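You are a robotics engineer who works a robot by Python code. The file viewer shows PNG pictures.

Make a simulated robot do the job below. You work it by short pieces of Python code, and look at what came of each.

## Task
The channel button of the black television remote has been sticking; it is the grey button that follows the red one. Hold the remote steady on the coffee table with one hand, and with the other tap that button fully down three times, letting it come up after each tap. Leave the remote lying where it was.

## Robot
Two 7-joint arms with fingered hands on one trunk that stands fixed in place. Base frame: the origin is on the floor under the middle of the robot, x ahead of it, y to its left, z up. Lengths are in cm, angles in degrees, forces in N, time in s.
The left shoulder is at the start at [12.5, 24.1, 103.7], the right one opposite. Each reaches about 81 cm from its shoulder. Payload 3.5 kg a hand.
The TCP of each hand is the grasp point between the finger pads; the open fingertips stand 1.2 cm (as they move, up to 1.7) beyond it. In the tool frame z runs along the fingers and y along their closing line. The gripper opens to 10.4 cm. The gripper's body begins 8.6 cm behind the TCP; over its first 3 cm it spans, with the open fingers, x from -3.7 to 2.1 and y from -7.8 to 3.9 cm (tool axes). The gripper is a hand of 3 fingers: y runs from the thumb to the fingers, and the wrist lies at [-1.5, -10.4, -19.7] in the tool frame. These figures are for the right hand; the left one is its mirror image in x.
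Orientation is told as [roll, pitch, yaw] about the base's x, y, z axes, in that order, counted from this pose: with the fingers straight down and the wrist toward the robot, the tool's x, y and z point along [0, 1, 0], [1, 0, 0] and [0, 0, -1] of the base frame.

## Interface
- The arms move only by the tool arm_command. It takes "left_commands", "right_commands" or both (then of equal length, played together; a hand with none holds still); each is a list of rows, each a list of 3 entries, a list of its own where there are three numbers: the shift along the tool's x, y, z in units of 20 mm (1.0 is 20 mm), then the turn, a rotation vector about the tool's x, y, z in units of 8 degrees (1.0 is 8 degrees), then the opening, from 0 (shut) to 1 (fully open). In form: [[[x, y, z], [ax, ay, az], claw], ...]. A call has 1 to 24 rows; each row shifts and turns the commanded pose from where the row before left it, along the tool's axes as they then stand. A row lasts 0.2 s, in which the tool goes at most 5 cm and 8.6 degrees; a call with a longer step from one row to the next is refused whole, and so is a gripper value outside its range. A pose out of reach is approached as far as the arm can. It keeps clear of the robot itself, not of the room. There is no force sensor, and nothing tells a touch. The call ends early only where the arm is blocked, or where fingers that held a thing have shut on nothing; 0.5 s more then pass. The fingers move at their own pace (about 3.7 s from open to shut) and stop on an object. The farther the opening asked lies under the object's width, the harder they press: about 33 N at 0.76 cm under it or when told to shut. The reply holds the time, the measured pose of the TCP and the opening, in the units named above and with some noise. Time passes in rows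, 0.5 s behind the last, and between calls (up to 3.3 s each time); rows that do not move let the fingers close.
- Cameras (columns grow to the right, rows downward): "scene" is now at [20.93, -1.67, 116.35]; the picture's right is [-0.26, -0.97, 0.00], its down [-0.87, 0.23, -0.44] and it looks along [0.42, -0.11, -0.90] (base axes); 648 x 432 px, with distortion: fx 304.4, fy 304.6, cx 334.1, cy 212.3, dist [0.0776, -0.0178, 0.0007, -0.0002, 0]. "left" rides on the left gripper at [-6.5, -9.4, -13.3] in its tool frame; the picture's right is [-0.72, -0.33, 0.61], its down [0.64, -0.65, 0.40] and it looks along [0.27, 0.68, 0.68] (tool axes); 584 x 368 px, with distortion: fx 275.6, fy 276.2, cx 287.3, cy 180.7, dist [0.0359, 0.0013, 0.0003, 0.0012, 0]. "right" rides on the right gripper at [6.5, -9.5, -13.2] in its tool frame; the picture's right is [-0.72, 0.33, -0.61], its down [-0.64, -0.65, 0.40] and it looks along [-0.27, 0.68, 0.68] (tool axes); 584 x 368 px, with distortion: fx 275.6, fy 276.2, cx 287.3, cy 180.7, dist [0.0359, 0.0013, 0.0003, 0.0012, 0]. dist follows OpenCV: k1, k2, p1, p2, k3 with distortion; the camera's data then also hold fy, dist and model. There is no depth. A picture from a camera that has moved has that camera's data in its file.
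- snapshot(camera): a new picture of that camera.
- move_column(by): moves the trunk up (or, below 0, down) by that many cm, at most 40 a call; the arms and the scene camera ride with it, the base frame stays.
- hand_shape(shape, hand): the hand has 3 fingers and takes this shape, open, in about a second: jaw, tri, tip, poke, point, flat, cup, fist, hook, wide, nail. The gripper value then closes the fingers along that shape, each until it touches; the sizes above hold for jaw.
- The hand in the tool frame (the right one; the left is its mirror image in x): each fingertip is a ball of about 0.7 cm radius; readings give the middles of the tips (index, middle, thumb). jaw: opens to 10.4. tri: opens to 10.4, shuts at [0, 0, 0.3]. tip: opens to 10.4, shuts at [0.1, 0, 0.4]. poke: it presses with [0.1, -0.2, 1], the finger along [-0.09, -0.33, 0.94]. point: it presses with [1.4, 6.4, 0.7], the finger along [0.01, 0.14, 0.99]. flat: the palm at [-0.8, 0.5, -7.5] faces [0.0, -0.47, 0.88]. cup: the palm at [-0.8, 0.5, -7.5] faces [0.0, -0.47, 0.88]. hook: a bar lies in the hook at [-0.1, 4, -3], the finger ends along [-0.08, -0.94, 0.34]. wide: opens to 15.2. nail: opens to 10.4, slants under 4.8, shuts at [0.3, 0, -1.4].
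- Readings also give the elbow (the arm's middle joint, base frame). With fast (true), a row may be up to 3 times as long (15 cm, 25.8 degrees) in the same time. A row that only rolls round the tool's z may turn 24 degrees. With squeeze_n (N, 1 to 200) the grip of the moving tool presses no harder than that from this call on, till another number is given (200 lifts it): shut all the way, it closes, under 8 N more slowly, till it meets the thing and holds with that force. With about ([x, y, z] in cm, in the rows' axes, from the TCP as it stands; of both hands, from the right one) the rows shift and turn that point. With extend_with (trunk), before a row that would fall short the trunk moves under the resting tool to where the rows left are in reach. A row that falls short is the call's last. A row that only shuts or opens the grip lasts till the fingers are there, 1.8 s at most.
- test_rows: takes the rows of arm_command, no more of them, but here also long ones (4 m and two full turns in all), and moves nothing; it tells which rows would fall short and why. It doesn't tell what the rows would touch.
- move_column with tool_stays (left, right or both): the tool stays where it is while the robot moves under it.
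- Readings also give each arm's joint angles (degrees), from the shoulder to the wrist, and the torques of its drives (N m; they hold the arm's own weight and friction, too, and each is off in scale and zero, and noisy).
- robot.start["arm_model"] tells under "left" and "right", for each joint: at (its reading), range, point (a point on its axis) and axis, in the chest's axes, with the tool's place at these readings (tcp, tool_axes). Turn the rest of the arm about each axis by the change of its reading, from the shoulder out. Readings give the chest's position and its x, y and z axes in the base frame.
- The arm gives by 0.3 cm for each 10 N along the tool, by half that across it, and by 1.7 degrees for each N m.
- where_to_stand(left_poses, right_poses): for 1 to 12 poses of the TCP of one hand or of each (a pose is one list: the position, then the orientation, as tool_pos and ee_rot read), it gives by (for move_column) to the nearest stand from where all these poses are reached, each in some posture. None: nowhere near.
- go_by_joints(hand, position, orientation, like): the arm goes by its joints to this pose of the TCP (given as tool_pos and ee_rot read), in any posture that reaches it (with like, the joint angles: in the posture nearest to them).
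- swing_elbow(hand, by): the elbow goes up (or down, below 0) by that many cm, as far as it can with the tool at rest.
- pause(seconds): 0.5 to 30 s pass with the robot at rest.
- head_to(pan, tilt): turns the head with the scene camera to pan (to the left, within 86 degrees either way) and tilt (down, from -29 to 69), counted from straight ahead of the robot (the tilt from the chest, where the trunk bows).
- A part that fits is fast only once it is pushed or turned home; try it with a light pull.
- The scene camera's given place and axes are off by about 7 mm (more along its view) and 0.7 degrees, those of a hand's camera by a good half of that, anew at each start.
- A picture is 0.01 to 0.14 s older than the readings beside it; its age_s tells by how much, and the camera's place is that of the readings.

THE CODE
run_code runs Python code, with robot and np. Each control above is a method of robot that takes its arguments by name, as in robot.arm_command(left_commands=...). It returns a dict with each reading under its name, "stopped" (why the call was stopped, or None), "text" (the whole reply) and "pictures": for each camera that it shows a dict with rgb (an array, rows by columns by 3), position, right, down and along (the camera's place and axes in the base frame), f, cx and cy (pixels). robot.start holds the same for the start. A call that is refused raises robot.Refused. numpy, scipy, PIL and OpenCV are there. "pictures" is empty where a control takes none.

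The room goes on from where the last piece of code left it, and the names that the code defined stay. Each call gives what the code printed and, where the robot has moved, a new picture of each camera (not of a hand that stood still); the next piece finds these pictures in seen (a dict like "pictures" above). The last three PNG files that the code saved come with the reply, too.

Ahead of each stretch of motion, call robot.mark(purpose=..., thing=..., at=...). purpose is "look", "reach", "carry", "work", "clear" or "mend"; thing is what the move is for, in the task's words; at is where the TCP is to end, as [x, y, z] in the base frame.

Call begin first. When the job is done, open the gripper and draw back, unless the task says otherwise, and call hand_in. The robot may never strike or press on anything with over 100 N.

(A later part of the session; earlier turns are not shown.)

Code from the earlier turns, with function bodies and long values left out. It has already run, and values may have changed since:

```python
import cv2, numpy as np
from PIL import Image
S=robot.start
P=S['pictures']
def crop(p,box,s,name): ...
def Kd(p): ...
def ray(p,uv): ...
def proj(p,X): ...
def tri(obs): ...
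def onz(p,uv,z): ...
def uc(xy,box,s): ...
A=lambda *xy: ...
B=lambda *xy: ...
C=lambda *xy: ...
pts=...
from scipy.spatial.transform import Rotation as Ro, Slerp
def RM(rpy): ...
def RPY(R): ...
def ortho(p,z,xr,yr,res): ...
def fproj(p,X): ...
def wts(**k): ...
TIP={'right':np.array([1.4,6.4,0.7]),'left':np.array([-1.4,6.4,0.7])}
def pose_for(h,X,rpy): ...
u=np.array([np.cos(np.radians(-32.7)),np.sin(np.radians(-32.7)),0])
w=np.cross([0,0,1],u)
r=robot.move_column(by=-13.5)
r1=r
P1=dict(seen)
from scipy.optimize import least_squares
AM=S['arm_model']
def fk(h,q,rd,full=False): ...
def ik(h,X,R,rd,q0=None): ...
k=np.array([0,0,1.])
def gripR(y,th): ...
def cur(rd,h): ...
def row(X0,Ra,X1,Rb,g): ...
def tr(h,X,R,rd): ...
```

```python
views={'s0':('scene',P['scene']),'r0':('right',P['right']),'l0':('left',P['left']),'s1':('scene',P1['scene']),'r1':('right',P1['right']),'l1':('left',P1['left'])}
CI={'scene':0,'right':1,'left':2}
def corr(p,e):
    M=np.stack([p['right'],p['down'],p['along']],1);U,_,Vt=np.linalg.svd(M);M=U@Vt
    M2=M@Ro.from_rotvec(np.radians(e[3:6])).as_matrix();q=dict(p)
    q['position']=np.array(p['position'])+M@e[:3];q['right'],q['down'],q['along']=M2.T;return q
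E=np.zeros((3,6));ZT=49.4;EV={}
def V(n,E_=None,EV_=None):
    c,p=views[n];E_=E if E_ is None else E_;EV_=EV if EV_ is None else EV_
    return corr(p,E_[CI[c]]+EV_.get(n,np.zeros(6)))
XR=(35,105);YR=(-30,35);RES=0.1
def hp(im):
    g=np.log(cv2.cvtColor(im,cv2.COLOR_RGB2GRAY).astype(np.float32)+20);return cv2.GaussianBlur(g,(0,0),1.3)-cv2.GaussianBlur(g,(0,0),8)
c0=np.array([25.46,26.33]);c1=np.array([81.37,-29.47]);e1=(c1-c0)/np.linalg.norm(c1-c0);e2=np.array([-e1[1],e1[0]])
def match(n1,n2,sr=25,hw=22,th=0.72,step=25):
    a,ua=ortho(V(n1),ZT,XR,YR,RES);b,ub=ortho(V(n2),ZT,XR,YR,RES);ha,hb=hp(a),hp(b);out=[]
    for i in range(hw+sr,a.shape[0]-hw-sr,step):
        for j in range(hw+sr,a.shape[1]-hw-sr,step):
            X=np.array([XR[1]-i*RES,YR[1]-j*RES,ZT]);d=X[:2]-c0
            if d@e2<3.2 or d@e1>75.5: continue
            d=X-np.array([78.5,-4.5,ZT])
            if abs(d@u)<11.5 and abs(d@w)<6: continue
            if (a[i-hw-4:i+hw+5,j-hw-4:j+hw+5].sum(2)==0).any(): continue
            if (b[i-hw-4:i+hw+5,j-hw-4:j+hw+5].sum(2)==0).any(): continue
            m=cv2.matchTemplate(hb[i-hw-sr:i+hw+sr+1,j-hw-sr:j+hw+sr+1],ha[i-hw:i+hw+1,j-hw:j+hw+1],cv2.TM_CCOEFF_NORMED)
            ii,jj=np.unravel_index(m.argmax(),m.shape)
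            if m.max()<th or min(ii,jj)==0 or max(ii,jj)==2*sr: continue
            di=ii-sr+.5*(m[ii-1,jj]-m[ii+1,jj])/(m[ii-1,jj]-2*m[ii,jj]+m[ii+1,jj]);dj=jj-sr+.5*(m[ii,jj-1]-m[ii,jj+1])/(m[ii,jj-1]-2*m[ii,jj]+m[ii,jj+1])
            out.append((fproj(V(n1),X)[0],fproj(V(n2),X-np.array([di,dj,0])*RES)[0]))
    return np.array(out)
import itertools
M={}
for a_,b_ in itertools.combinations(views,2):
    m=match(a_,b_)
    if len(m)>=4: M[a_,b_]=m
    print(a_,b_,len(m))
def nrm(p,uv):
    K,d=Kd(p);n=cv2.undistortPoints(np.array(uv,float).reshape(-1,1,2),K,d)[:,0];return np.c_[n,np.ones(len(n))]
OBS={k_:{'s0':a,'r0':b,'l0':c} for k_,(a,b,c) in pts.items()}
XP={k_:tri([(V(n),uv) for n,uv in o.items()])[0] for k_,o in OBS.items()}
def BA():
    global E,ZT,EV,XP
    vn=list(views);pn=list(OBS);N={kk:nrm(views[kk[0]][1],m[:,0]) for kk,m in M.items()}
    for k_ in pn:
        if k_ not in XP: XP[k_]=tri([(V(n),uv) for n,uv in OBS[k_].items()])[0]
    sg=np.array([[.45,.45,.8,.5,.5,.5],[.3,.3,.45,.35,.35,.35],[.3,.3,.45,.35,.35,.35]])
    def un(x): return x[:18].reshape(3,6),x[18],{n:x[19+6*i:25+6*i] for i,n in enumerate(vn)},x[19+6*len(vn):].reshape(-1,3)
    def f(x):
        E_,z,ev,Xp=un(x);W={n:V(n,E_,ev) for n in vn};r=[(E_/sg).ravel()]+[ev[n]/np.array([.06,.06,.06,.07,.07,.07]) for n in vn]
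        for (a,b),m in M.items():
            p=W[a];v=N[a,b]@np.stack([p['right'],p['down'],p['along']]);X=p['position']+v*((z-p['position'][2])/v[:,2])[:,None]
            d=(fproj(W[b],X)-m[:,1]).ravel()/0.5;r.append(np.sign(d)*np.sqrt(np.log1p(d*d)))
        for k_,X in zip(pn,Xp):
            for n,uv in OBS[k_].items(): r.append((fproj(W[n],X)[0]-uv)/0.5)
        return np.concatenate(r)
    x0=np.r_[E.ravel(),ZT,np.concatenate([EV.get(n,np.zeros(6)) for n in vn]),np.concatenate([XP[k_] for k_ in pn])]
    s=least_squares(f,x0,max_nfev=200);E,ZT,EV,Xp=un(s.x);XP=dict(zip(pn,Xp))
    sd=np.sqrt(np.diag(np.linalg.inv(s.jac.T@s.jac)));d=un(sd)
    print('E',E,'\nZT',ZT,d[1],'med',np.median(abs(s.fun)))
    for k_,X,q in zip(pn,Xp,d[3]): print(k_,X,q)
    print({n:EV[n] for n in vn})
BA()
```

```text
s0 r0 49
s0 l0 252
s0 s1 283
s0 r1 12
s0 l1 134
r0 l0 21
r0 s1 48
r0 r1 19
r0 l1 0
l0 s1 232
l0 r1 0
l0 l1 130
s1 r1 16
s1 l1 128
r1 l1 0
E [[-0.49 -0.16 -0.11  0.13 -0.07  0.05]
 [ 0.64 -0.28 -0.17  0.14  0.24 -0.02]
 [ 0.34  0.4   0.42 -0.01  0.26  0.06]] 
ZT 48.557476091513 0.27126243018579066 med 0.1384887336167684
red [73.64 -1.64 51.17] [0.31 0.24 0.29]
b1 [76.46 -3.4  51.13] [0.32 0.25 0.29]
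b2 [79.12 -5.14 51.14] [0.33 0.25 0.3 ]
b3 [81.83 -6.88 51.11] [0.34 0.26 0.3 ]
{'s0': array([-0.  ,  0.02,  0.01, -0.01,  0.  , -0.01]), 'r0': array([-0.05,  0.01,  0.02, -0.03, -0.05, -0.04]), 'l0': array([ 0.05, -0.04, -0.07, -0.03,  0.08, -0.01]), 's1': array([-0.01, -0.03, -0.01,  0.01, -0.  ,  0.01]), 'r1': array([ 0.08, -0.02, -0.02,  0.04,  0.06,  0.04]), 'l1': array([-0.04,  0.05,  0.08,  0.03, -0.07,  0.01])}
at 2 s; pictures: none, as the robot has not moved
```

```python
def frame():
    global u,w,B1
    d=XP['b3']-XP['red'];d[2]=0;u=d/np.linalg.norm(d);w=np.cross(k,u);B1=XP['b1'].copy()
frame();print(np.degrees(np.arctan2(u[1],u[0])))
def RF(a,b,z): return np.array([B1[0],B1[1],0])+a*u+b*w+z*k
def toRF(X): d=np.array(X)-B1;return np.array([d@u,d@w,X[2]])
def rortho(p,z,grid=True):
    us=np.arange(-8,12,0.02);ws=np.arange(4,-4,-0.02);Wg,Ug=np.meshgrid(ws,us,indexing='ij')
    X=RF(0,0,z)+Ug.reshape(-1,1)*u+Wg.reshape(-1,1)*w
    uv=fproj(p,X).reshape(Ug.shape+(2,)).astype(np.float32);im=cv2.remap(p['rgb'],uv[...,0],uv[...,1],cv2.INTER_CUBIC)
    if grid:
        for a in range(0,1000,50):
            for b in range(0,400,50): cv2.circle(im,(a,b),1,(0,255,0),-1)
    return im
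Image.fromarray(np.vstack([rortho(V(n),50.65) for n in ['s1','r0','l0']])).save('a.png')
```

```text
-32.615905026554884
at 2 s; pictures: a.png
```

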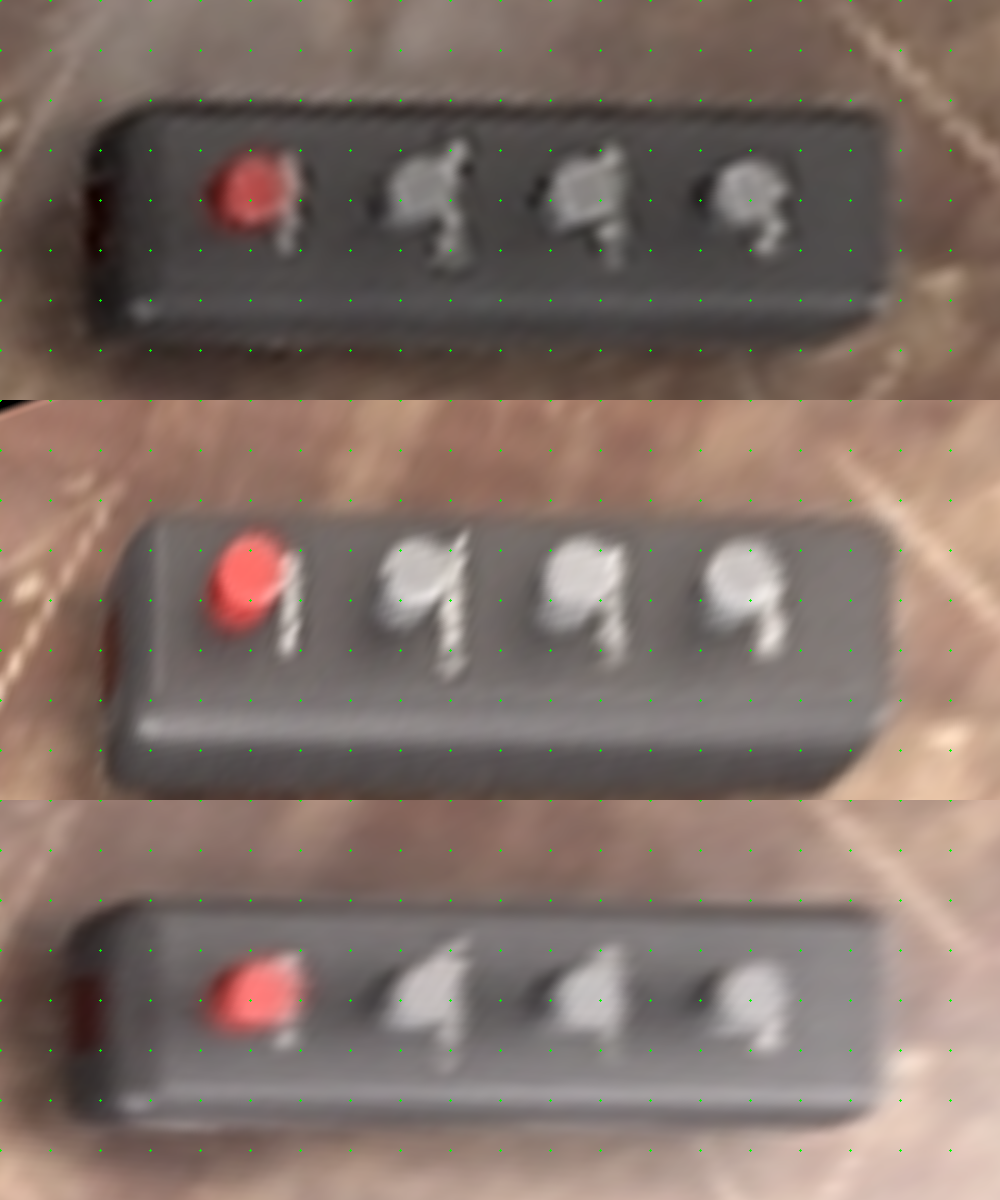

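```python
def RG(th,ro): return Ro.from_rotvec(u*np.radians(ro)).as_matrix()@gripR(w,th)
for th,ro in [(22,0),(24,0),(22,3),(24,3),(20,5)]:
    print(th,ro,RG(th,ro)[:,2]@w,ik('right',RF(7.6,-.1,50.4),RG(th,ro),r1))
def path(X0,Ra,X1,Rb,n,g0,g1,arc=0,ease=0.6):
    sl=Slerp([0,1],Ro.from_matrix([Ra,Rb]));rows=[];Xp,Rp=X0,Ra
    for i in range(1,n+1):
        t=i/n;s=(1-ease)*t+ease*(3*t*t-2*t**3)
        X=X0+(X1-X0)*s+k*arc*np.sin(np.pi*s);R=sl(min(s,1)).as_matrix()
        rows.append(row(Xp,Rp,X,R,g1));Xp,Rp=X,R
    return rows
RR=RG(23,3);RL=RM([0,-2,-50])
XRh=RF(7.6,-.1,55.3);XLh=RF(-4,1.3,55.5)-RL@TIP['left']
rr=path(*cur(r1,'right'),XRh,RR,14,1,.72,arc=2.5);rl=path(*cur(r1,'left'),XLh,RL,14,1,1,arc=1.5)
print(robot.test_rows(left_commands=rl,right_commands=rr)['text'])
print(XRh,XLh)
```

```text
22 0 -3.1594245969443245e-19 (array([ 91.28, -10.05,  -7.45,  11.68,  23.98, -36.68, -66.06]), np.float64(0.04428373722535135))
24 0 -8.081992868608039e-20 (array([ 85.66,  -8.34, -15.49,  23.1 ,  24.99, -39.79, -60.22]), np.float64(0.0011768443338358219))
22 3 0.048525053641771385 (array([ 84.74,  -7.47, -13.26,  24.24,  29.12, -39.99, -63.58]), np.float64(0.001092153180365802))
24 3 0.047811275097123275 (array([ 82.13,  -6.46, -17.17,  29.38,  28.51, -40.01, -60.26]), np.float64(0.0007423289234880573))
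20 5 0.08189960831908938 (array([ 85.59,  -7.43,  -9.55,  21.95,  31.83, -39.84, -67.72]), np.float64(0.0013818319969418243))
every row is in reach
left fingertips at the last pose, as now bent (base frame): [[74.1, 0.8, 55.7], [75.4, 1.9, 55.6], [67.0, 10.2, 55.4]]
right fingertips at the last pose, as now bent (base frame): [[85.7, -2.5, 55.0], [87.1, -3.3, 55.6], [79.8, -12.6, 54.7]]
[82.81 -7.58 55.3 ] [70.74  5.67 55.98]
at 2 s; pictures: scene
```

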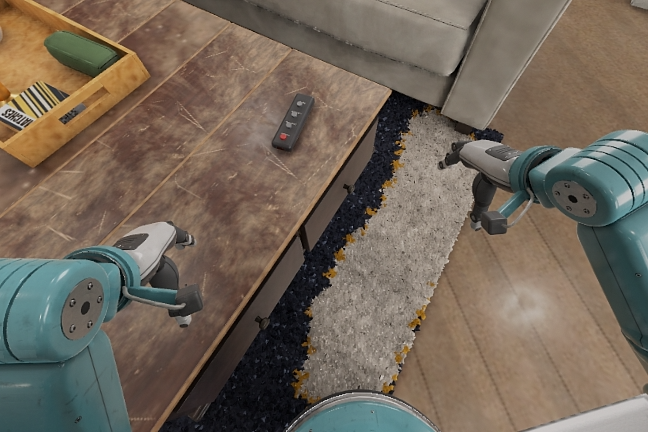

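```python
robot.mark(purpose="reach",thing="black television remote",at=[float(v) for v in XRh])
r=robot.hand_shape(shape='point',hand='left');print(r['left_fingertips'],r['left_gripper_width'],r['left_tool_pos'],r['left_ee_rot'],r['stopped'])
rr=path(*cur(r,'right'),XRh,RR,14,1,.72,arc=2.5);rl=path(*cur(r,'left'),XLh,RL,14,1,1,arc=1.5)
r2=robot.arm_command(left_commands=rl,right_commands=rr);print(r2['text'])
```

```text
[[-1.38, 6.44, -0.05], [1.08, -0.76, -5.17], [-1.83, 3.41, -2.74]] 0.0 [45.72, 16.22, 58.1] [0.0, 9.6, -0.1] None
time: 7.1
left_tool_pos: [70.92, 5.66, 55.9]
left_ee_rot: [0.0, -2.1, -49.7]
left_gripper_width: 9.58
left_shape: point
left_fingertips: [[-1.27, 6.3, 0.0], [0.95, -0.75, -5.74], [-1.79, 3.19, -2.7]]
left_joint angles: [70.8, 11.1, -35.0, 76.4, 43.9, -69.7, -18.5]
left_joint torques: [8.65, 0.33, 2.7, 4.77, 0.18, 0.38, 0.13]
left_elbow: [40.6, 28.35, 69.51]
right_tool_pos: [82.92, -7.63, 55.41]
right_ee_rot: [-23.0, -3.0, 57.0]
right_gripper_width: 7.61
right_shape: jaw
right_fingertips: [[0.61, 4.52, 0.42], [-1.22, 4.49, 0.46], [0.01, -4.5, 0.34]]
right_joint angles: [84.7, 2.3, -38.9, 43.1, 40.0, -47.0, -43.5]
right_joint torques: [13.13, -1.14, 2.29, 4.98, 0.11, 0.65, 0.04]
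right_elbow: [45.03, -23.44, 74.75]
left joints allow a turn about the tool's z of: [50.0, -130.0]
right joints allow a turn about the tool's z of: [90.0, -10.0]
trunk travel left (down, up): [-0.2, 75.2]
chest position: [16.89, 0.06, 90.79]
chest axes: [[0.8824, 0.0, -0.4704], [0.0, 1.0, 0.0], [0.4704, 0.0, 0.8824]]
head pan, tilt: [-14.8, 64.0]
at 7 s; pictures: scene, right, left
```

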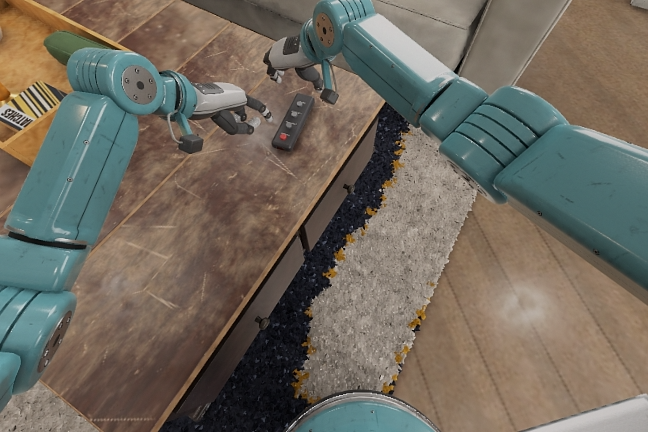

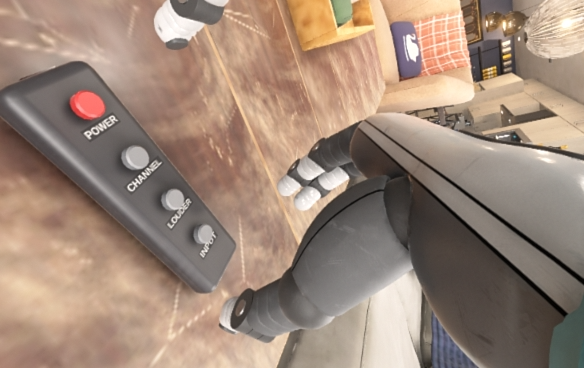

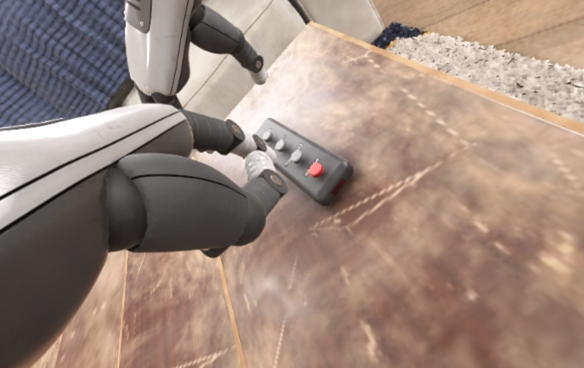

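```python
P2=dict(seen)
views['r2']=('right',P2['right']);views['l2']=('left',P2['left'])
def show(n,box,s,name,Xs=[],p=None):
    p=V(n) if p is None else p
    im=np.array(Image.fromarray(p['rgb']).crop(box).resize(((box[2]-box[0])*s,(box[3]-box[1])*s),Image.BICUBIC))
    for X in Xs:
        q=(fproj(p,X)[0]-box[:2]+.5)*s-.5;cv2.circle(im,(int(round(q[0])),int(round(q[1]))),2,(0,255,0),-1)
    Image.fromarray(im).save(name);return im
def tips(rd,h):
    X,R=cur(rd,h);return np.array(rd[h+'_fingertips'])@R.T+X
T=list(tips(r2,'left'))+list(tips(r2,'right'))
show('r2',(40,0,340,350),4,'a.png',list(XP.values())+T);show('l2',(220,50,370,215),7,'b.png',list(XP.values())+T)
_=show('s1',(220,40,350,160),8,'c.png',list(XP.values())+T,p=corr(P2['scene'],E[0]))
```

```text
at 7 s; pictures: a.png, b.png, c.png
```

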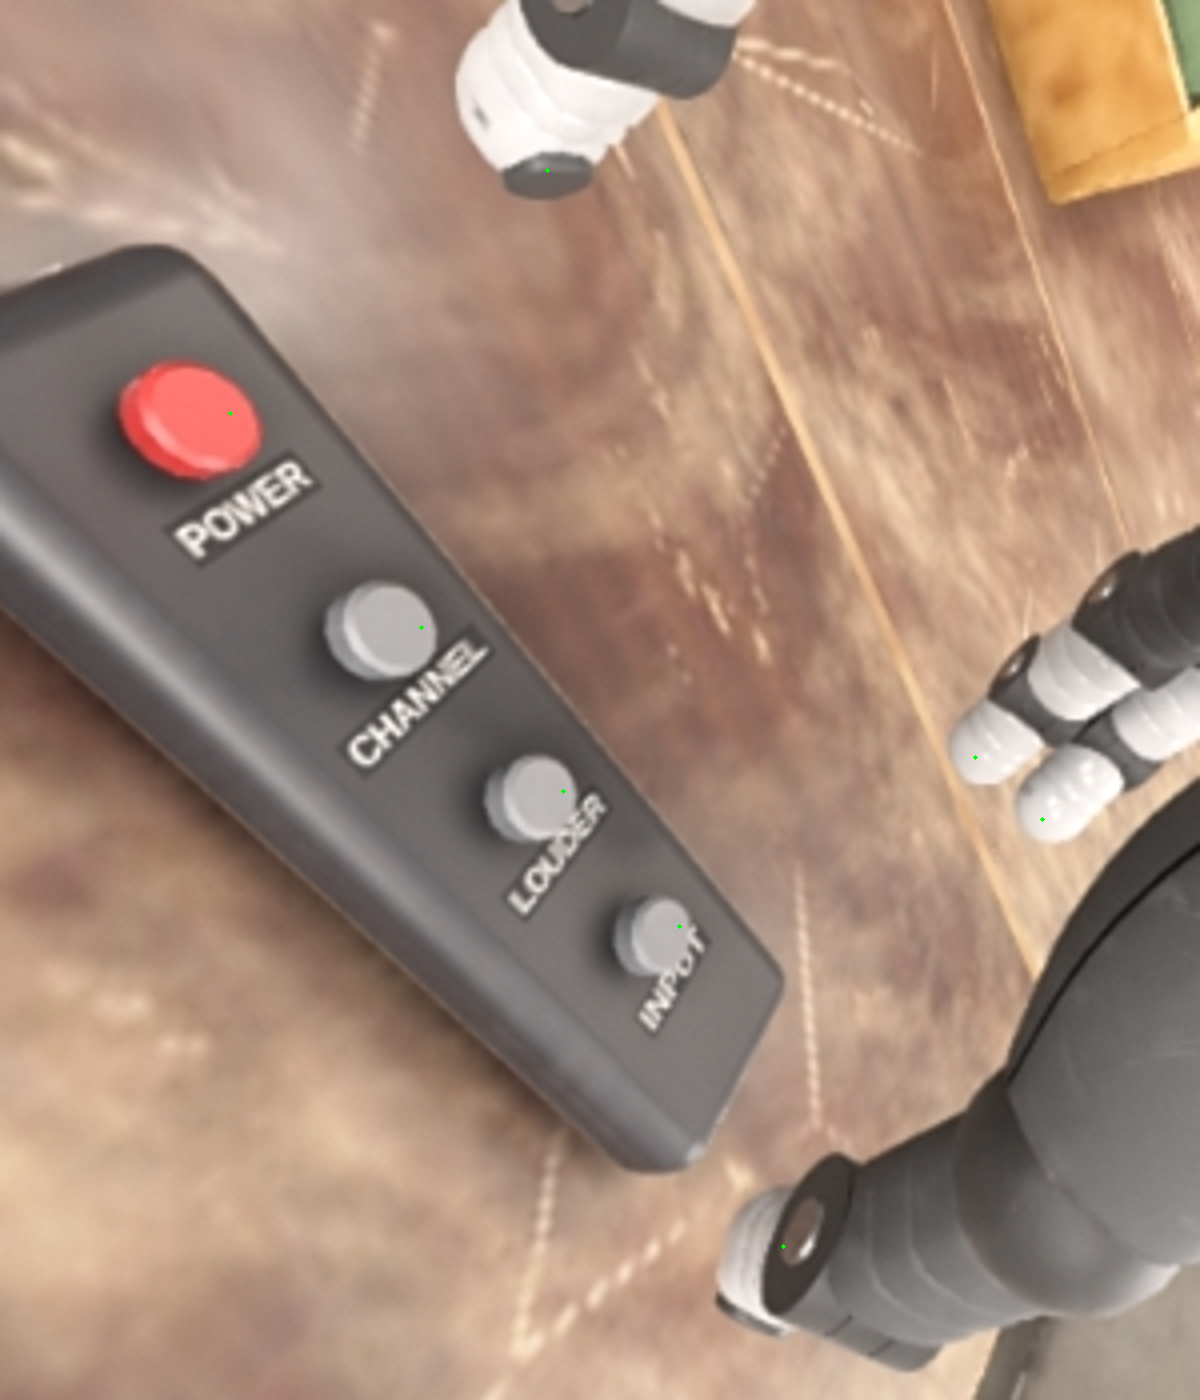

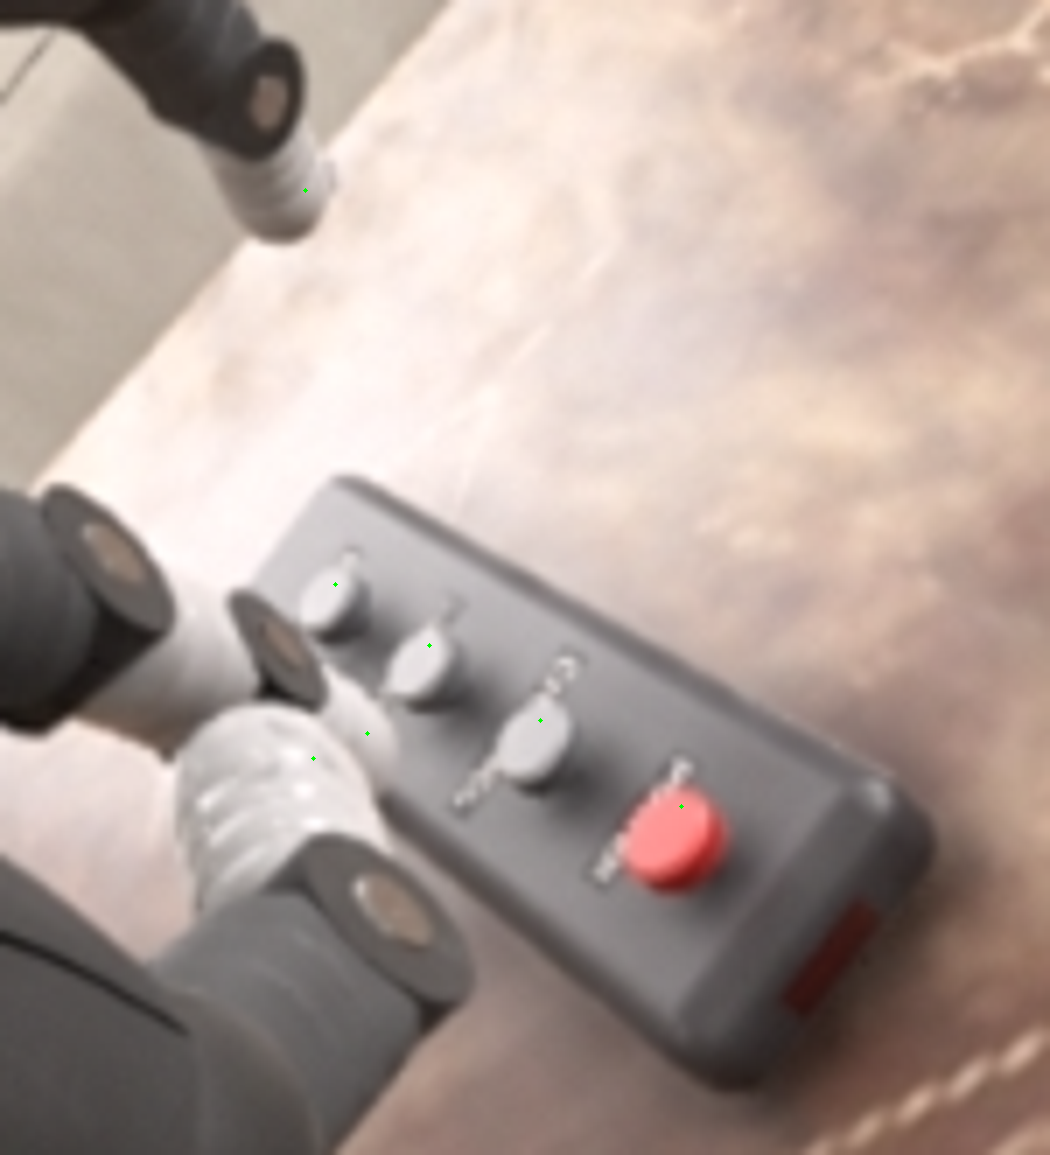

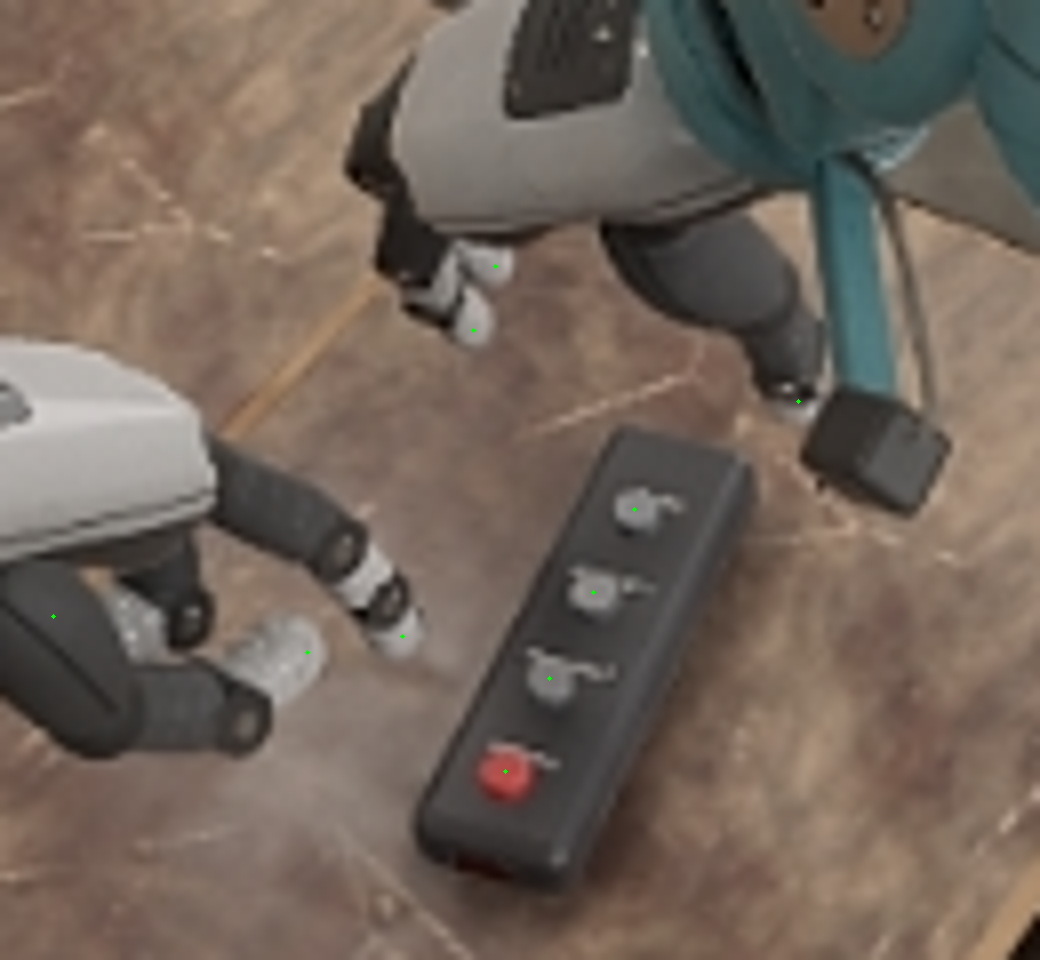

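```python
views['s2']=('scene',P2['scene'])
A=lambda *xy:uc(xy,(40,0),4);B=lambda *xy:uc(xy,(220,50),7);C=lambda *xy:uc(xy,(220,40),8)
for k_,a,b,c in [('red',A(199,416),B(668,833),C(505,771)),('b1',A(390,628),B(532,738),C(549,677)),('b2',A(539,796),B(421,664),C(593,592)),('b3',A(661,935),B(330,597),C(634,508))]:
    OBS[k_].update(r2=a,l2=b,s2=c)
KN=[('r2',T[3],A(983,751)),('r2',T[4],A(1052,807)),('l2',T[0],B(362,752)),('s2',T[0],C(400,635)),('s2',T[3],C(473,328)),('s2',T[4],C(494,265))]
for a_,b_ in [('s1','r2'),('s1','l2'),('l0','l2'),('r0','r2'),('r2','l2'),('l0','r2'),('r0','l2'),('s1','s2')]:
    m=match(a_,b_,sr=15,step=25 if b_!='s2' else 60);print(a_,b_,len(m))
    if len(m)>=4: M[a_,b_]=m
def BA():
    global E,ZT,EV,XP
    vn=list(views);pn=list(OBS);N={kk:nrm(views[kk[0]][1],m[:,0]) for kk,m in M.items()}
    for k_ in pn:
        if k_ not in XP: XP[k_]=tri([(V(n),uv) for n,uv in OBS[k_].items()])[0]
    sg=np.array([[.5,.5,.8,.5,.5,.5],[.35,.35,.45,.4,.4,.4],[.35,.35,.45,.4,.4,.4]])
    def un(x): return x[:18].reshape(3,6),x[18],{n:x[19+6*i:25+6*i] for i,n in enumerate(vn)},x[19+6*len(vn):].reshape(-1,3)
    def f(x):
        E_,z,ev,Xp=un(x);W={n:V(n,E_,ev) for n in vn};r=[(E_/sg).ravel()]+[ev[n]/np.array([.07,.07,.07,.08,.08,.08]) for n in vn]
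        for (a,b),m in M.items():
            p=W[a];v=N[a,b]@np.stack([p['right'],p['down'],p['along']]);X=p['position']+v*((z-p['position'][2])/v[:,2])[:,None]
            d=(fproj(W[b],X)-m[:,1]).ravel()/0.7;r.append(.6*np.sign(d)*np.sqrt(np.log1p(d*d)))
        for k_,X in zip(pn,Xp):
            for n,uv in OBS[k_].items(): r.append((fproj(W[n],X)[0]-uv)/0.5)
        for n,X,uv in KN: r.append((fproj(W[n],X)[0]-uv)*np.linalg.norm(X-W[n]['position'])/W[n]['f']/0.15)
        return np.concatenate(r)
    x0=np.r_[E.ravel(),ZT,np.concatenate([EV.get(n,np.zeros(6)) for n in vn]),np.concatenate([XP[k_] for k_ in pn])]
    s=least_squares(f,x0,max_nfev=200);E,ZT,EV,Xp=un(s.x);XP=dict(zip(pn,Xp))
    sd=np.sqrt(np.diag(np.linalg.inv(s.jac.T@s.jac)));d=un(sd)
    print('E',E,'\nZT',ZT,d[1],'med',np.median(abs(s.fun)),s.fun[-2*len(KN):])
    for k_,X,q in zip(pn,Xp,d[3]): print(k_,X,q)
    print({n:EV[n] for n in vn})
BA();frame();print(np.degrees(np.arctan2(u[1],u[0])))
Image.fromarray(np.vstack([rortho(V(n),XP['b1'][2]-.5) for n in ['s2','r2','l2']])).save('a.png')
```

```text
s1 r2 62
s1 l2 58
l0 l2 62
r0 r2 7
r2 l2 18
l0 r2 69
r0 l2 29
s1 s2 27
E [[-0.38 -0.5   0.27 -0.05 -0.13 -0.12]
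 [ 0.73 -0.2   0.48  0.22 -0.02 -0.07]
 [ 0.49  0.19  0.79 -0.21  0.31 -0.03]] 
ZT 48.1380216707346 0.11517830457965487 med 0.07348184178501554 [-0.99  0.06 -0.96  1.15 -1.03 -0.37 -0.31 -0.1  -0.4  -0.38 -0.12 -0.76]
red [73.97 -1.7  50.74] [0.1  0.06 0.12]
b1 [76.66 -3.47 50.79] [0.11 0.06 0.12]
b2 [79.36 -5.2  50.75] [0.12 0.06 0.13]
b3 [82.05 -6.96 50.75] [0.13 0.06 0.13]
{'s0': array([ 0.  , -0.  ,  0.01, -0.01,  0.01, -0.01]), 'r0': array([-0.04,  0.  , -0.01, -0.01, -0.04, -0.05]), 'l0': array([ 0.05, -0.01, -0.06, -0.03,  0.08,  0.01]), 's1': array([-0.01, -0.01, -0.  ,  0.01, -0.01, -0.  ]), 'r1': array([ 0.06, -0.05, -0.03,  0.07,  0.05,  0.03]), 'l1': array([-0.04,  0.07,  0.06,  0.03, -0.09,  0.03]), 'r2': array([ 0.01,  0.04,  0.06, -0.05, -0.01,  0.01]), 'l2': array([ 0.01, -0.05,  0.02, -0.01,  0.02, -0.03]), 's2': array([-0.  ,  0.  , -0.  , -0.  , -0.  ,  0.01])}
-33.10014197812787
at 7 s; pictures: a.png
```

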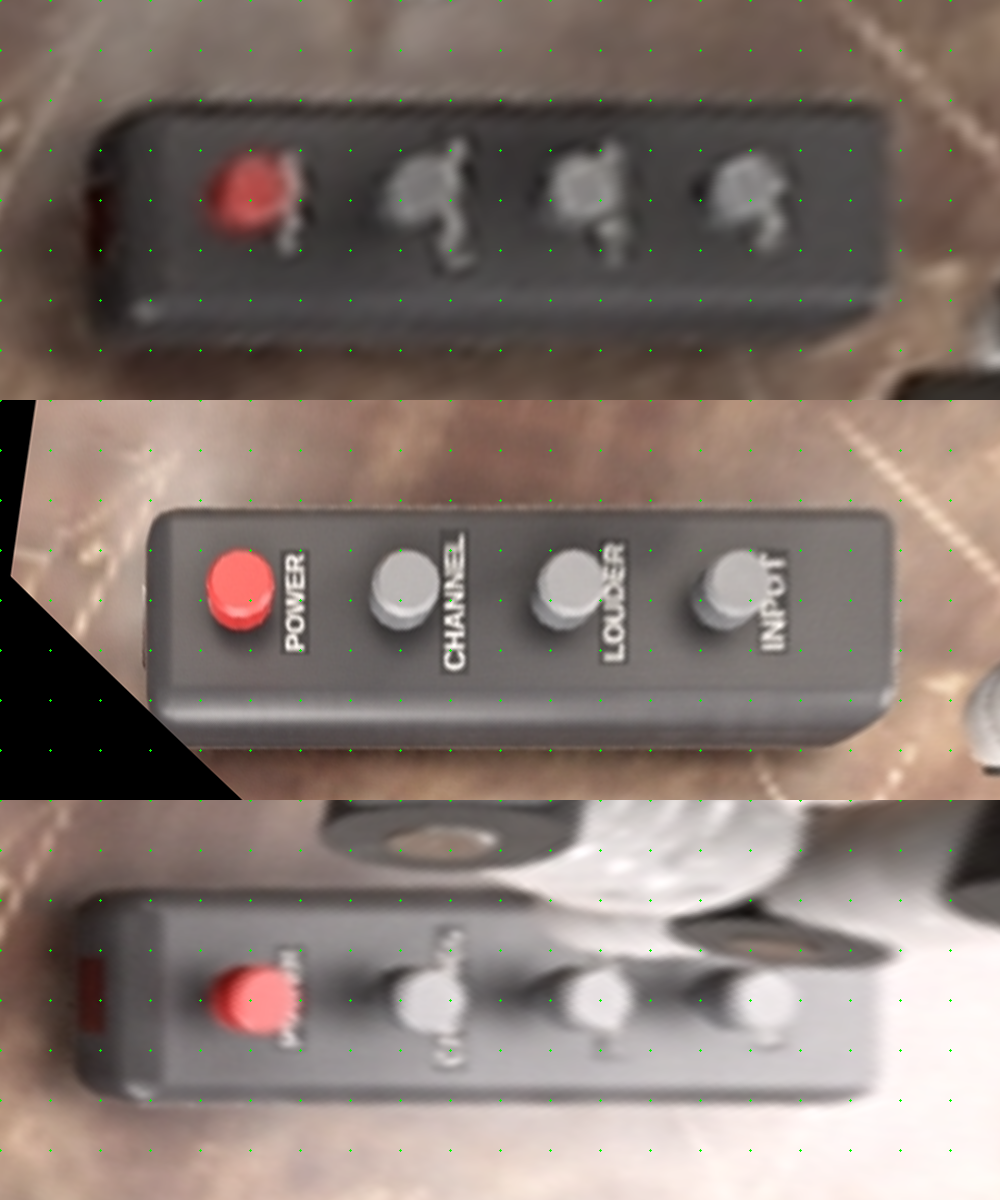

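```python
ft=np.array([[0.61,2.8,0.5],[-1.15,2.8,0.5],[0,-2.85,0.4]])
for th,ro,uu in [(23,3,7.5),(24,3,7.5),(25,2,7.5),(25,3,7.5),(26,1,7.5),(24,3,7.3)]:
    X=RF(uu,0,49.75);R=RG(th,ro)
    print(th,ro,uu,ik('right',X,R,r2),[toRF(X+R@t) for t in ft])
    print(robot.test_rows(right_commands=path(*cur(r2,'right'),X,R,5,.72,.66))['text'][:60])
```

```text
23 3 7.5 (array([ 87.1 ,  -4.32, -35.86,  21.3 ,  46.75, -34.27, -58.18]), np.float64(0.00028424225757187147)) [array([ 7.13,  2.83, 49.2 ]), array([ 8.75,  2.8 , 49.89]), array([ 7.66, -2.83, 49.23])]
every row is in reach
right fingertips at the last pose, as 
24 3 7.5 (array([ 85.77,  -3.38, -37.31,  24.6 ,  44.88, -34.36, -55.32]), np.float64(0.0001754879401720753)) [array([ 7.15,  2.83, 49.19]), array([ 8.75,  2.8 , 49.91]), array([ 7.66, -2.83, 49.24])]
every row is in reach
right fingertips at the last pose, as 
25 2 7.5 (array([ 85.73,  -3.47, -38.53,  25.16,  42.84, -34.46, -53.21]), np.float64(0.00015171964317295646)) [array([ 7.16,  2.82, 49.14]), array([ 8.75,  2.8 , 49.88]), array([ 7.67, -2.84, 49.29])]
every row is in reach
right fingertips at the last pose, as 
25 3 7.5 (array([ 84.72,  -2.66, -38.43,  27.15,  43.11, -34.28, -52.98]), np.float64(0.000121832751327241)) [array([ 7.16,  2.83, 49.19]), array([ 8.75,  2.79, 49.93]), array([ 7.67, -2.83, 49.24])]
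every row is in reach
right fingertips at the last pose, as 
26 1 7.5 (array([ 85.74,  -3.62, -39.65,  25.57,  40.85, -34.58, -51.28]), np.float64(0.0001337762027674652)) [array([ 7.17,  2.81, 49.08]), array([ 8.75,  2.8 , 49.85]), array([ 7.68, -2.84, 49.34])]
every row is in reach
right fingertips at the last pose, as 
24 3 7.3 (array([ 84.98,  -2.81, -37.9 ,  26.68,  43.96, -34.97, -53.62]), np.float64(0.000131634819666151)) [array([ 6.95,  2.83, 49.19]), array([ 8.55,  2.8 , 49.91]), array([ 7.46, -2.83, 49.24])]
every row is in reach
right fingertips at the last pose, as
at 7 s; pictures: scene
```

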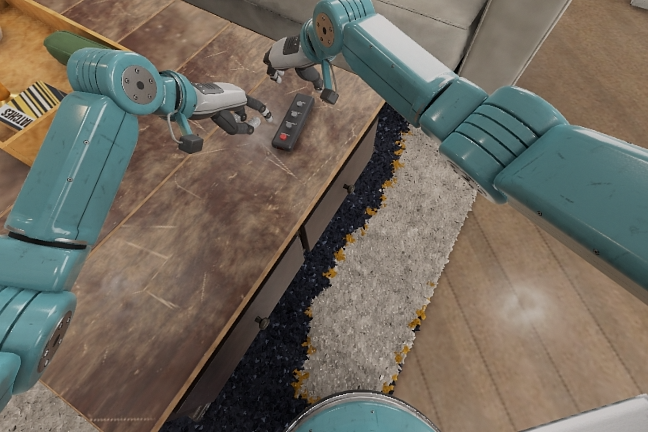

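```python
def avg(n=6,cam='right'):
    rs=[robot.snapshot(camera=cam) for _ in range(n)];o=dict(rs[-1])
    for key in o:
        if any(s in key for s in ['tool_pos','ee_rot','fingertips','joint angles','joint torques','gripper_width']): o[key]=np.mean([q[key] for q in rs],0)
    return o
a2=avg();print({k_:v for k_,v in a2.items() if k_ not in('pictures','text')})
base=a2 if 'right_tool_pos' in a2 else r2
XG=RF(7.5,0,49.72);RR=RG(24,3)
robot.mark(purpose="reach",thing="black television remote",at=[float(v) for v in XG])
rows=path(*cur(base,'right'),XG,RR,6,.72,.6)+[[[0,0,0],[0,0,0],0.0]]
r3=robot.arm_command(right_commands=rows,squeeze_n=12);print(r3['text'])
```

```text
{'stopped': None, 'taken': ''}
time: 10.2
left_tool_pos: [70.89, 5.68, 55.88]
left_ee_rot: [0.0, -2.1, -49.7]
left_gripper_width: 9.58
left_shape: point
left_fingertips: [[-1.27, 6.3, 0.0], [0.95, -0.75, -5.74], [-1.79, 3.19, -2.7]]
left_joint angles: [70.6, 11.1, -35.0, 76.6, 43.8, -69.7, -18.4]
left_joint torques: [9.07, -0.02, 2.54, 4.59, 0.25, 0.33, 0.08]
left_elbow: [40.67, 28.0, 69.58]
right_tool_pos: [82.86, -7.46, 49.57]
right_ee_rot: [-24.1, -2.9, 57.0]
right_gripper_width: 4.0
right_shape: jaw
right_fingertips: [[0.54, 2.49, 0.4], [-1.11, 2.65, 0.39], [0.0, -3.11, 0.35]]
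right_joint angles: [85.7, -3.5, -37.4, 24.1, 45.1, -34.1, -55.6]
right_joint torques: [13.88, -1.77, 1.46, 4.71, 0.36, 0.56, -0.07]
right_elbow: [45.04, -20.48, 76.04]
right joints allow a turn about the tool's z of: [0.0, 0.0]
trunk travel left (down, up): [-0.2, 75.2]
chest position: [16.9, 0.06, 90.79]
chest axes: [[0.8824, 0.0, -0.4705], [0.0, 1.0, 0.0], [0.4705, 0.0, 0.8824]]
head pan, tilt: [-14.8, 64.0]
at 10 s; pictures: scene, right
```

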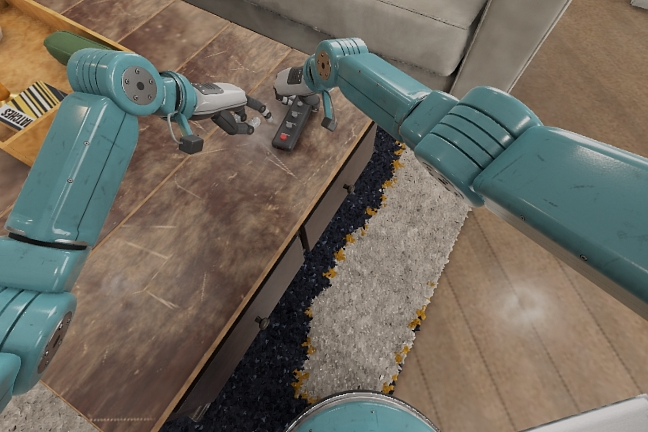

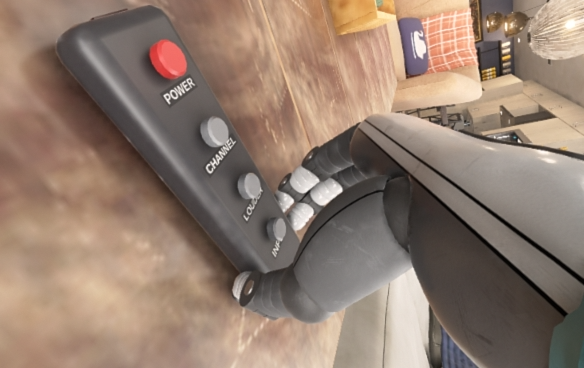

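```python
def snap(c): return robot.snapshot(camera=c)['pictures'][c]
P3={c:corr(snap(c),E[CI[c]]) for c in CI}
T=list(tips(r3,'left'))+list(tips(r3,'right'));print([toRF(t) for t in T])
show(0,(130,20,340,320),4,'a.png',list(XP.values())+T,p=P3['right']);show(0,(200,50,370,215),7,'b.png',list(XP.values())+T,p=P3['left'])
_=show(0,(220,40,350,160),8,'c.png',list(XP.values())+T,p=P3['scene'])
```

```text
[array([-4.15,  1.5 , 56.11]), array([-10.47,   5.7 ,  61.59]), array([-7.38,  1.91, 58.7 ]), array([ 7.04,  2.56, 49.11]), array([ 8.55,  2.69, 49.8 ]), array([ 7.53, -3.05, 49.09])]
at 10 s; pictures: a.png, b.png, c.png
```

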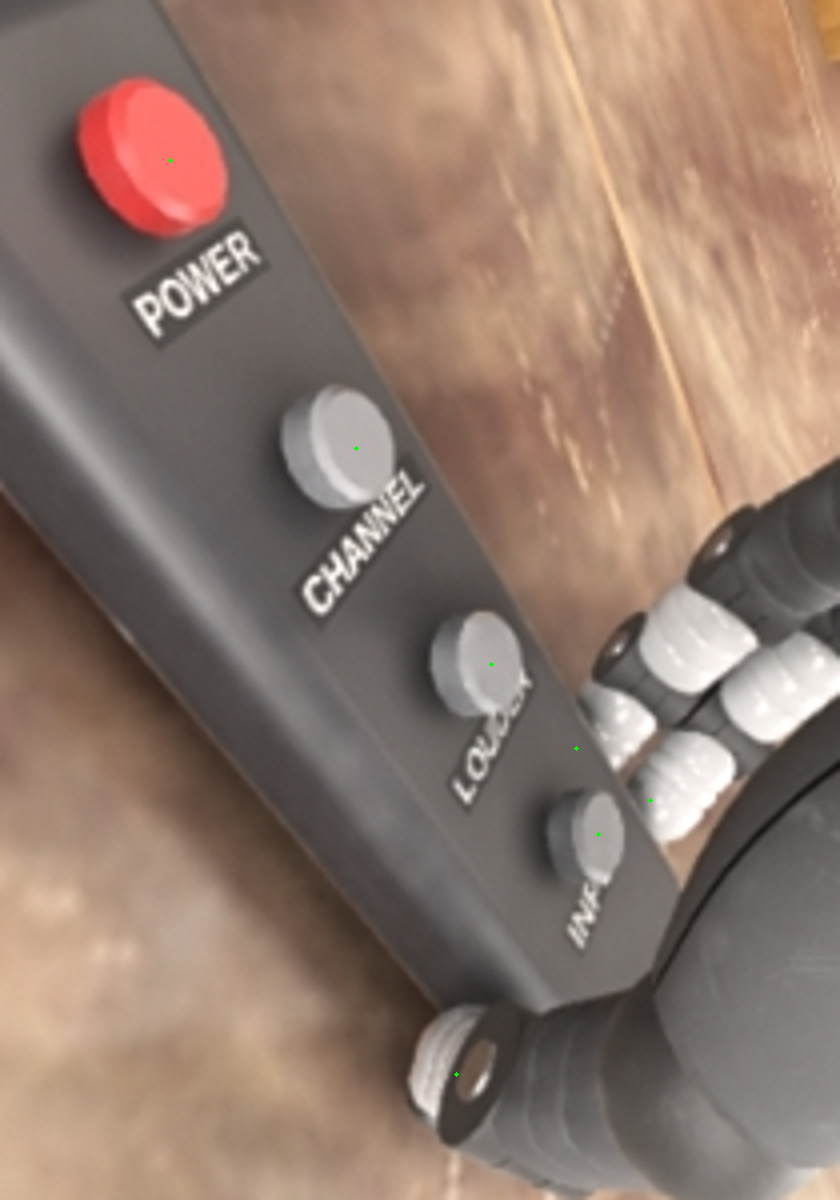

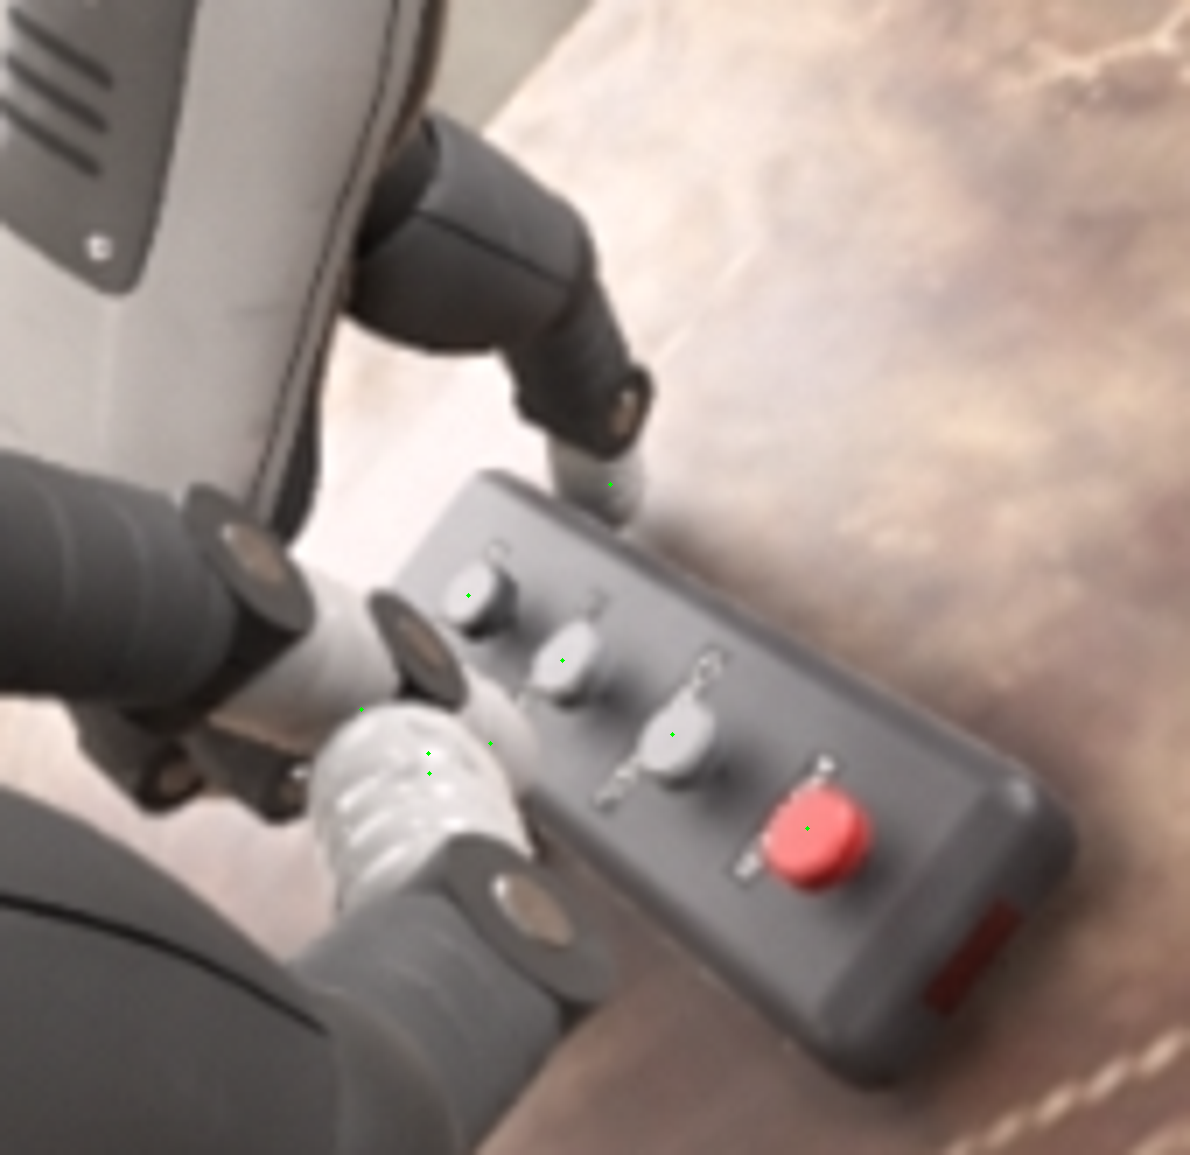

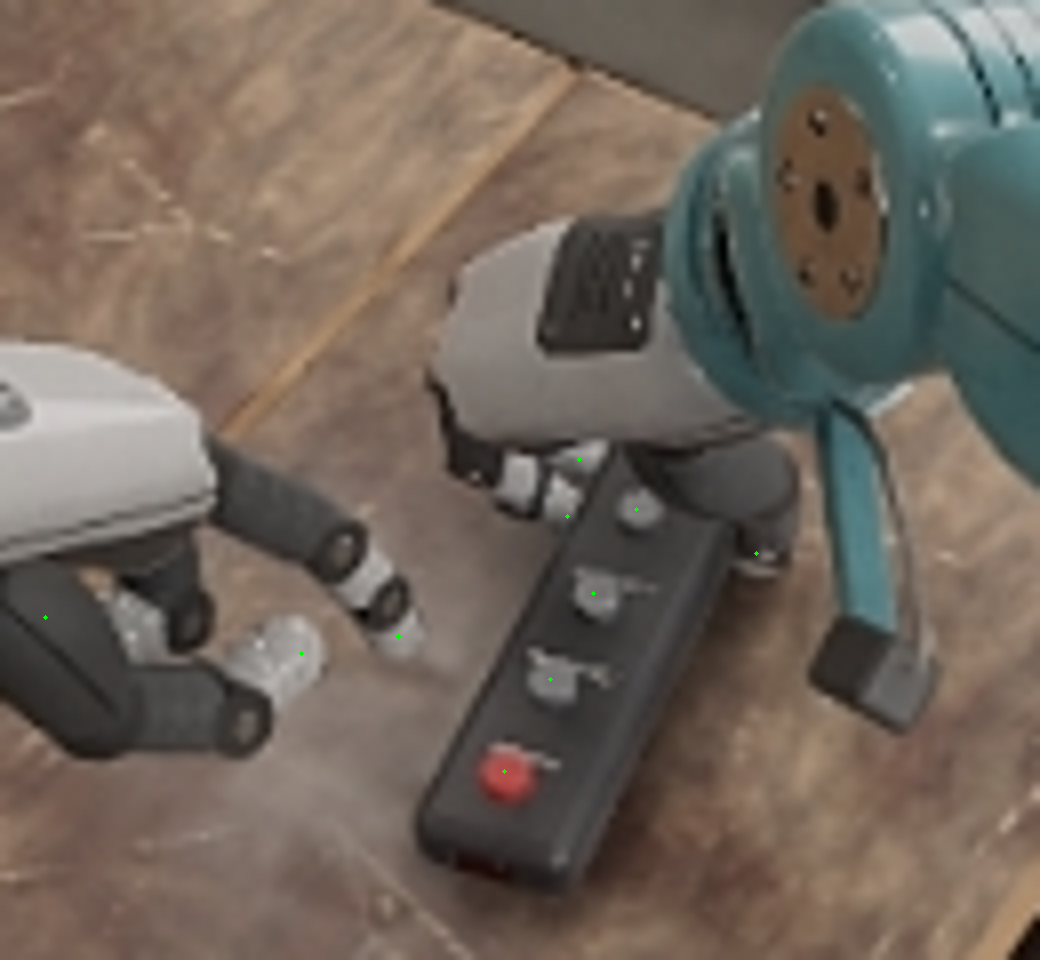

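```python
B=lambda *xy:uc(xy,(200,50),7);C=lambda *xy:uc(xy,(220,40),8)
Xl,Rl=cur(r3,'left');Xr,Rr=cur(r3,'right')
tipL=np.array(r3['left_fingertips'][0])
RL=RM([0,0,-50]);XH=RF(0,-.05,52.3)-RL@tipL
for nm,b,c in [('pip',B(255,553),C(343,548)),('dip',B(420,645),C(390,598))]:
    X,e=tri([(P3['left'],b),(P3['scene'],c)]);t=Rl.T@(X-Xl);print(nm,t,e,'in right frame',Rr.T@(XH+RL@t-Xr))
for t in [(-1.3,7,0),(-1.3,6.8,-3),(-1.3,5.8,-7),(-1.3,3.9,-8.6),(-1.3,3,-11),(-2.5,3.9,-8.6),(2.8,4.1,-8),(-2.7,0,-12.9),(1.5,-10.4,-19.7)]:
    print(t,Rr.T@(XH+RL@np.array(t)-Xr))
# outline of the left finger's back, taken in the plane x=-1.3 of its tool
for c in [(205,430),(290,470),(350,515),(190,395),(100,350)]:
    o,v=ray(P3['scene'],C(*c));o=Rl.T@(o-Xl);v=Rl.T@v;t=o+v*(-1.3-o[0])/v[0];print('outline',t,Rr.T@(XH+RL@t-Xr))
```

```text
pip [-1.79  5.22 -4.15] [array([-0.3,  0. ]), array([0.1, 0.1])] in right frame [ 5.    0.09 -9.78]
dip [-1.71  6.11 -1.68] [array([-0.7, -0. ]), array([0.1, 0.2])] in right frame [ 5.21 -0.22 -7.18]
(-1.3, 7, 0) [ 5.01 -0.17 -5.25]
(-1.3, 6.8, -3) [ 3.96  0.04 -8.06]
(-1.3, 5.8, -7) [  3.21   0.53 -12.08]
(-1.3, 3.9, -8.6) [  4.23   1.17 -14.26]
(-1.3, 3, -11) [  4.04   1.55 -16.78]
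(-2.5, 3.9, -8.6) [  4.53   0.02 -14.45]
(2.8, 4.1, -8) [  3.29   4.99 -12.96]
(-2.7, 0, -12.9) [  6.25   1.19 -19.87]
(1.5, -10.4, -19.7) [ 11.58   8.58 -29.31]
outline [-1.3   3.23 -8.92] [  4.69   1.38 -14.8 ]
outline [-1.3   4.89 -6.47] [  4.23   0.77 -11.94]
outline [-1.3   6.04 -4.18] [ 4.15  0.32 -9.42]
outline [-1.3   3.19 -9.85] [  4.34   1.44 -15.66]
outline [ -1.3    1.67 -12.12] [  4.75   2.   -18.31]
at 10 s; pictures: none, as the robot has not moved
```

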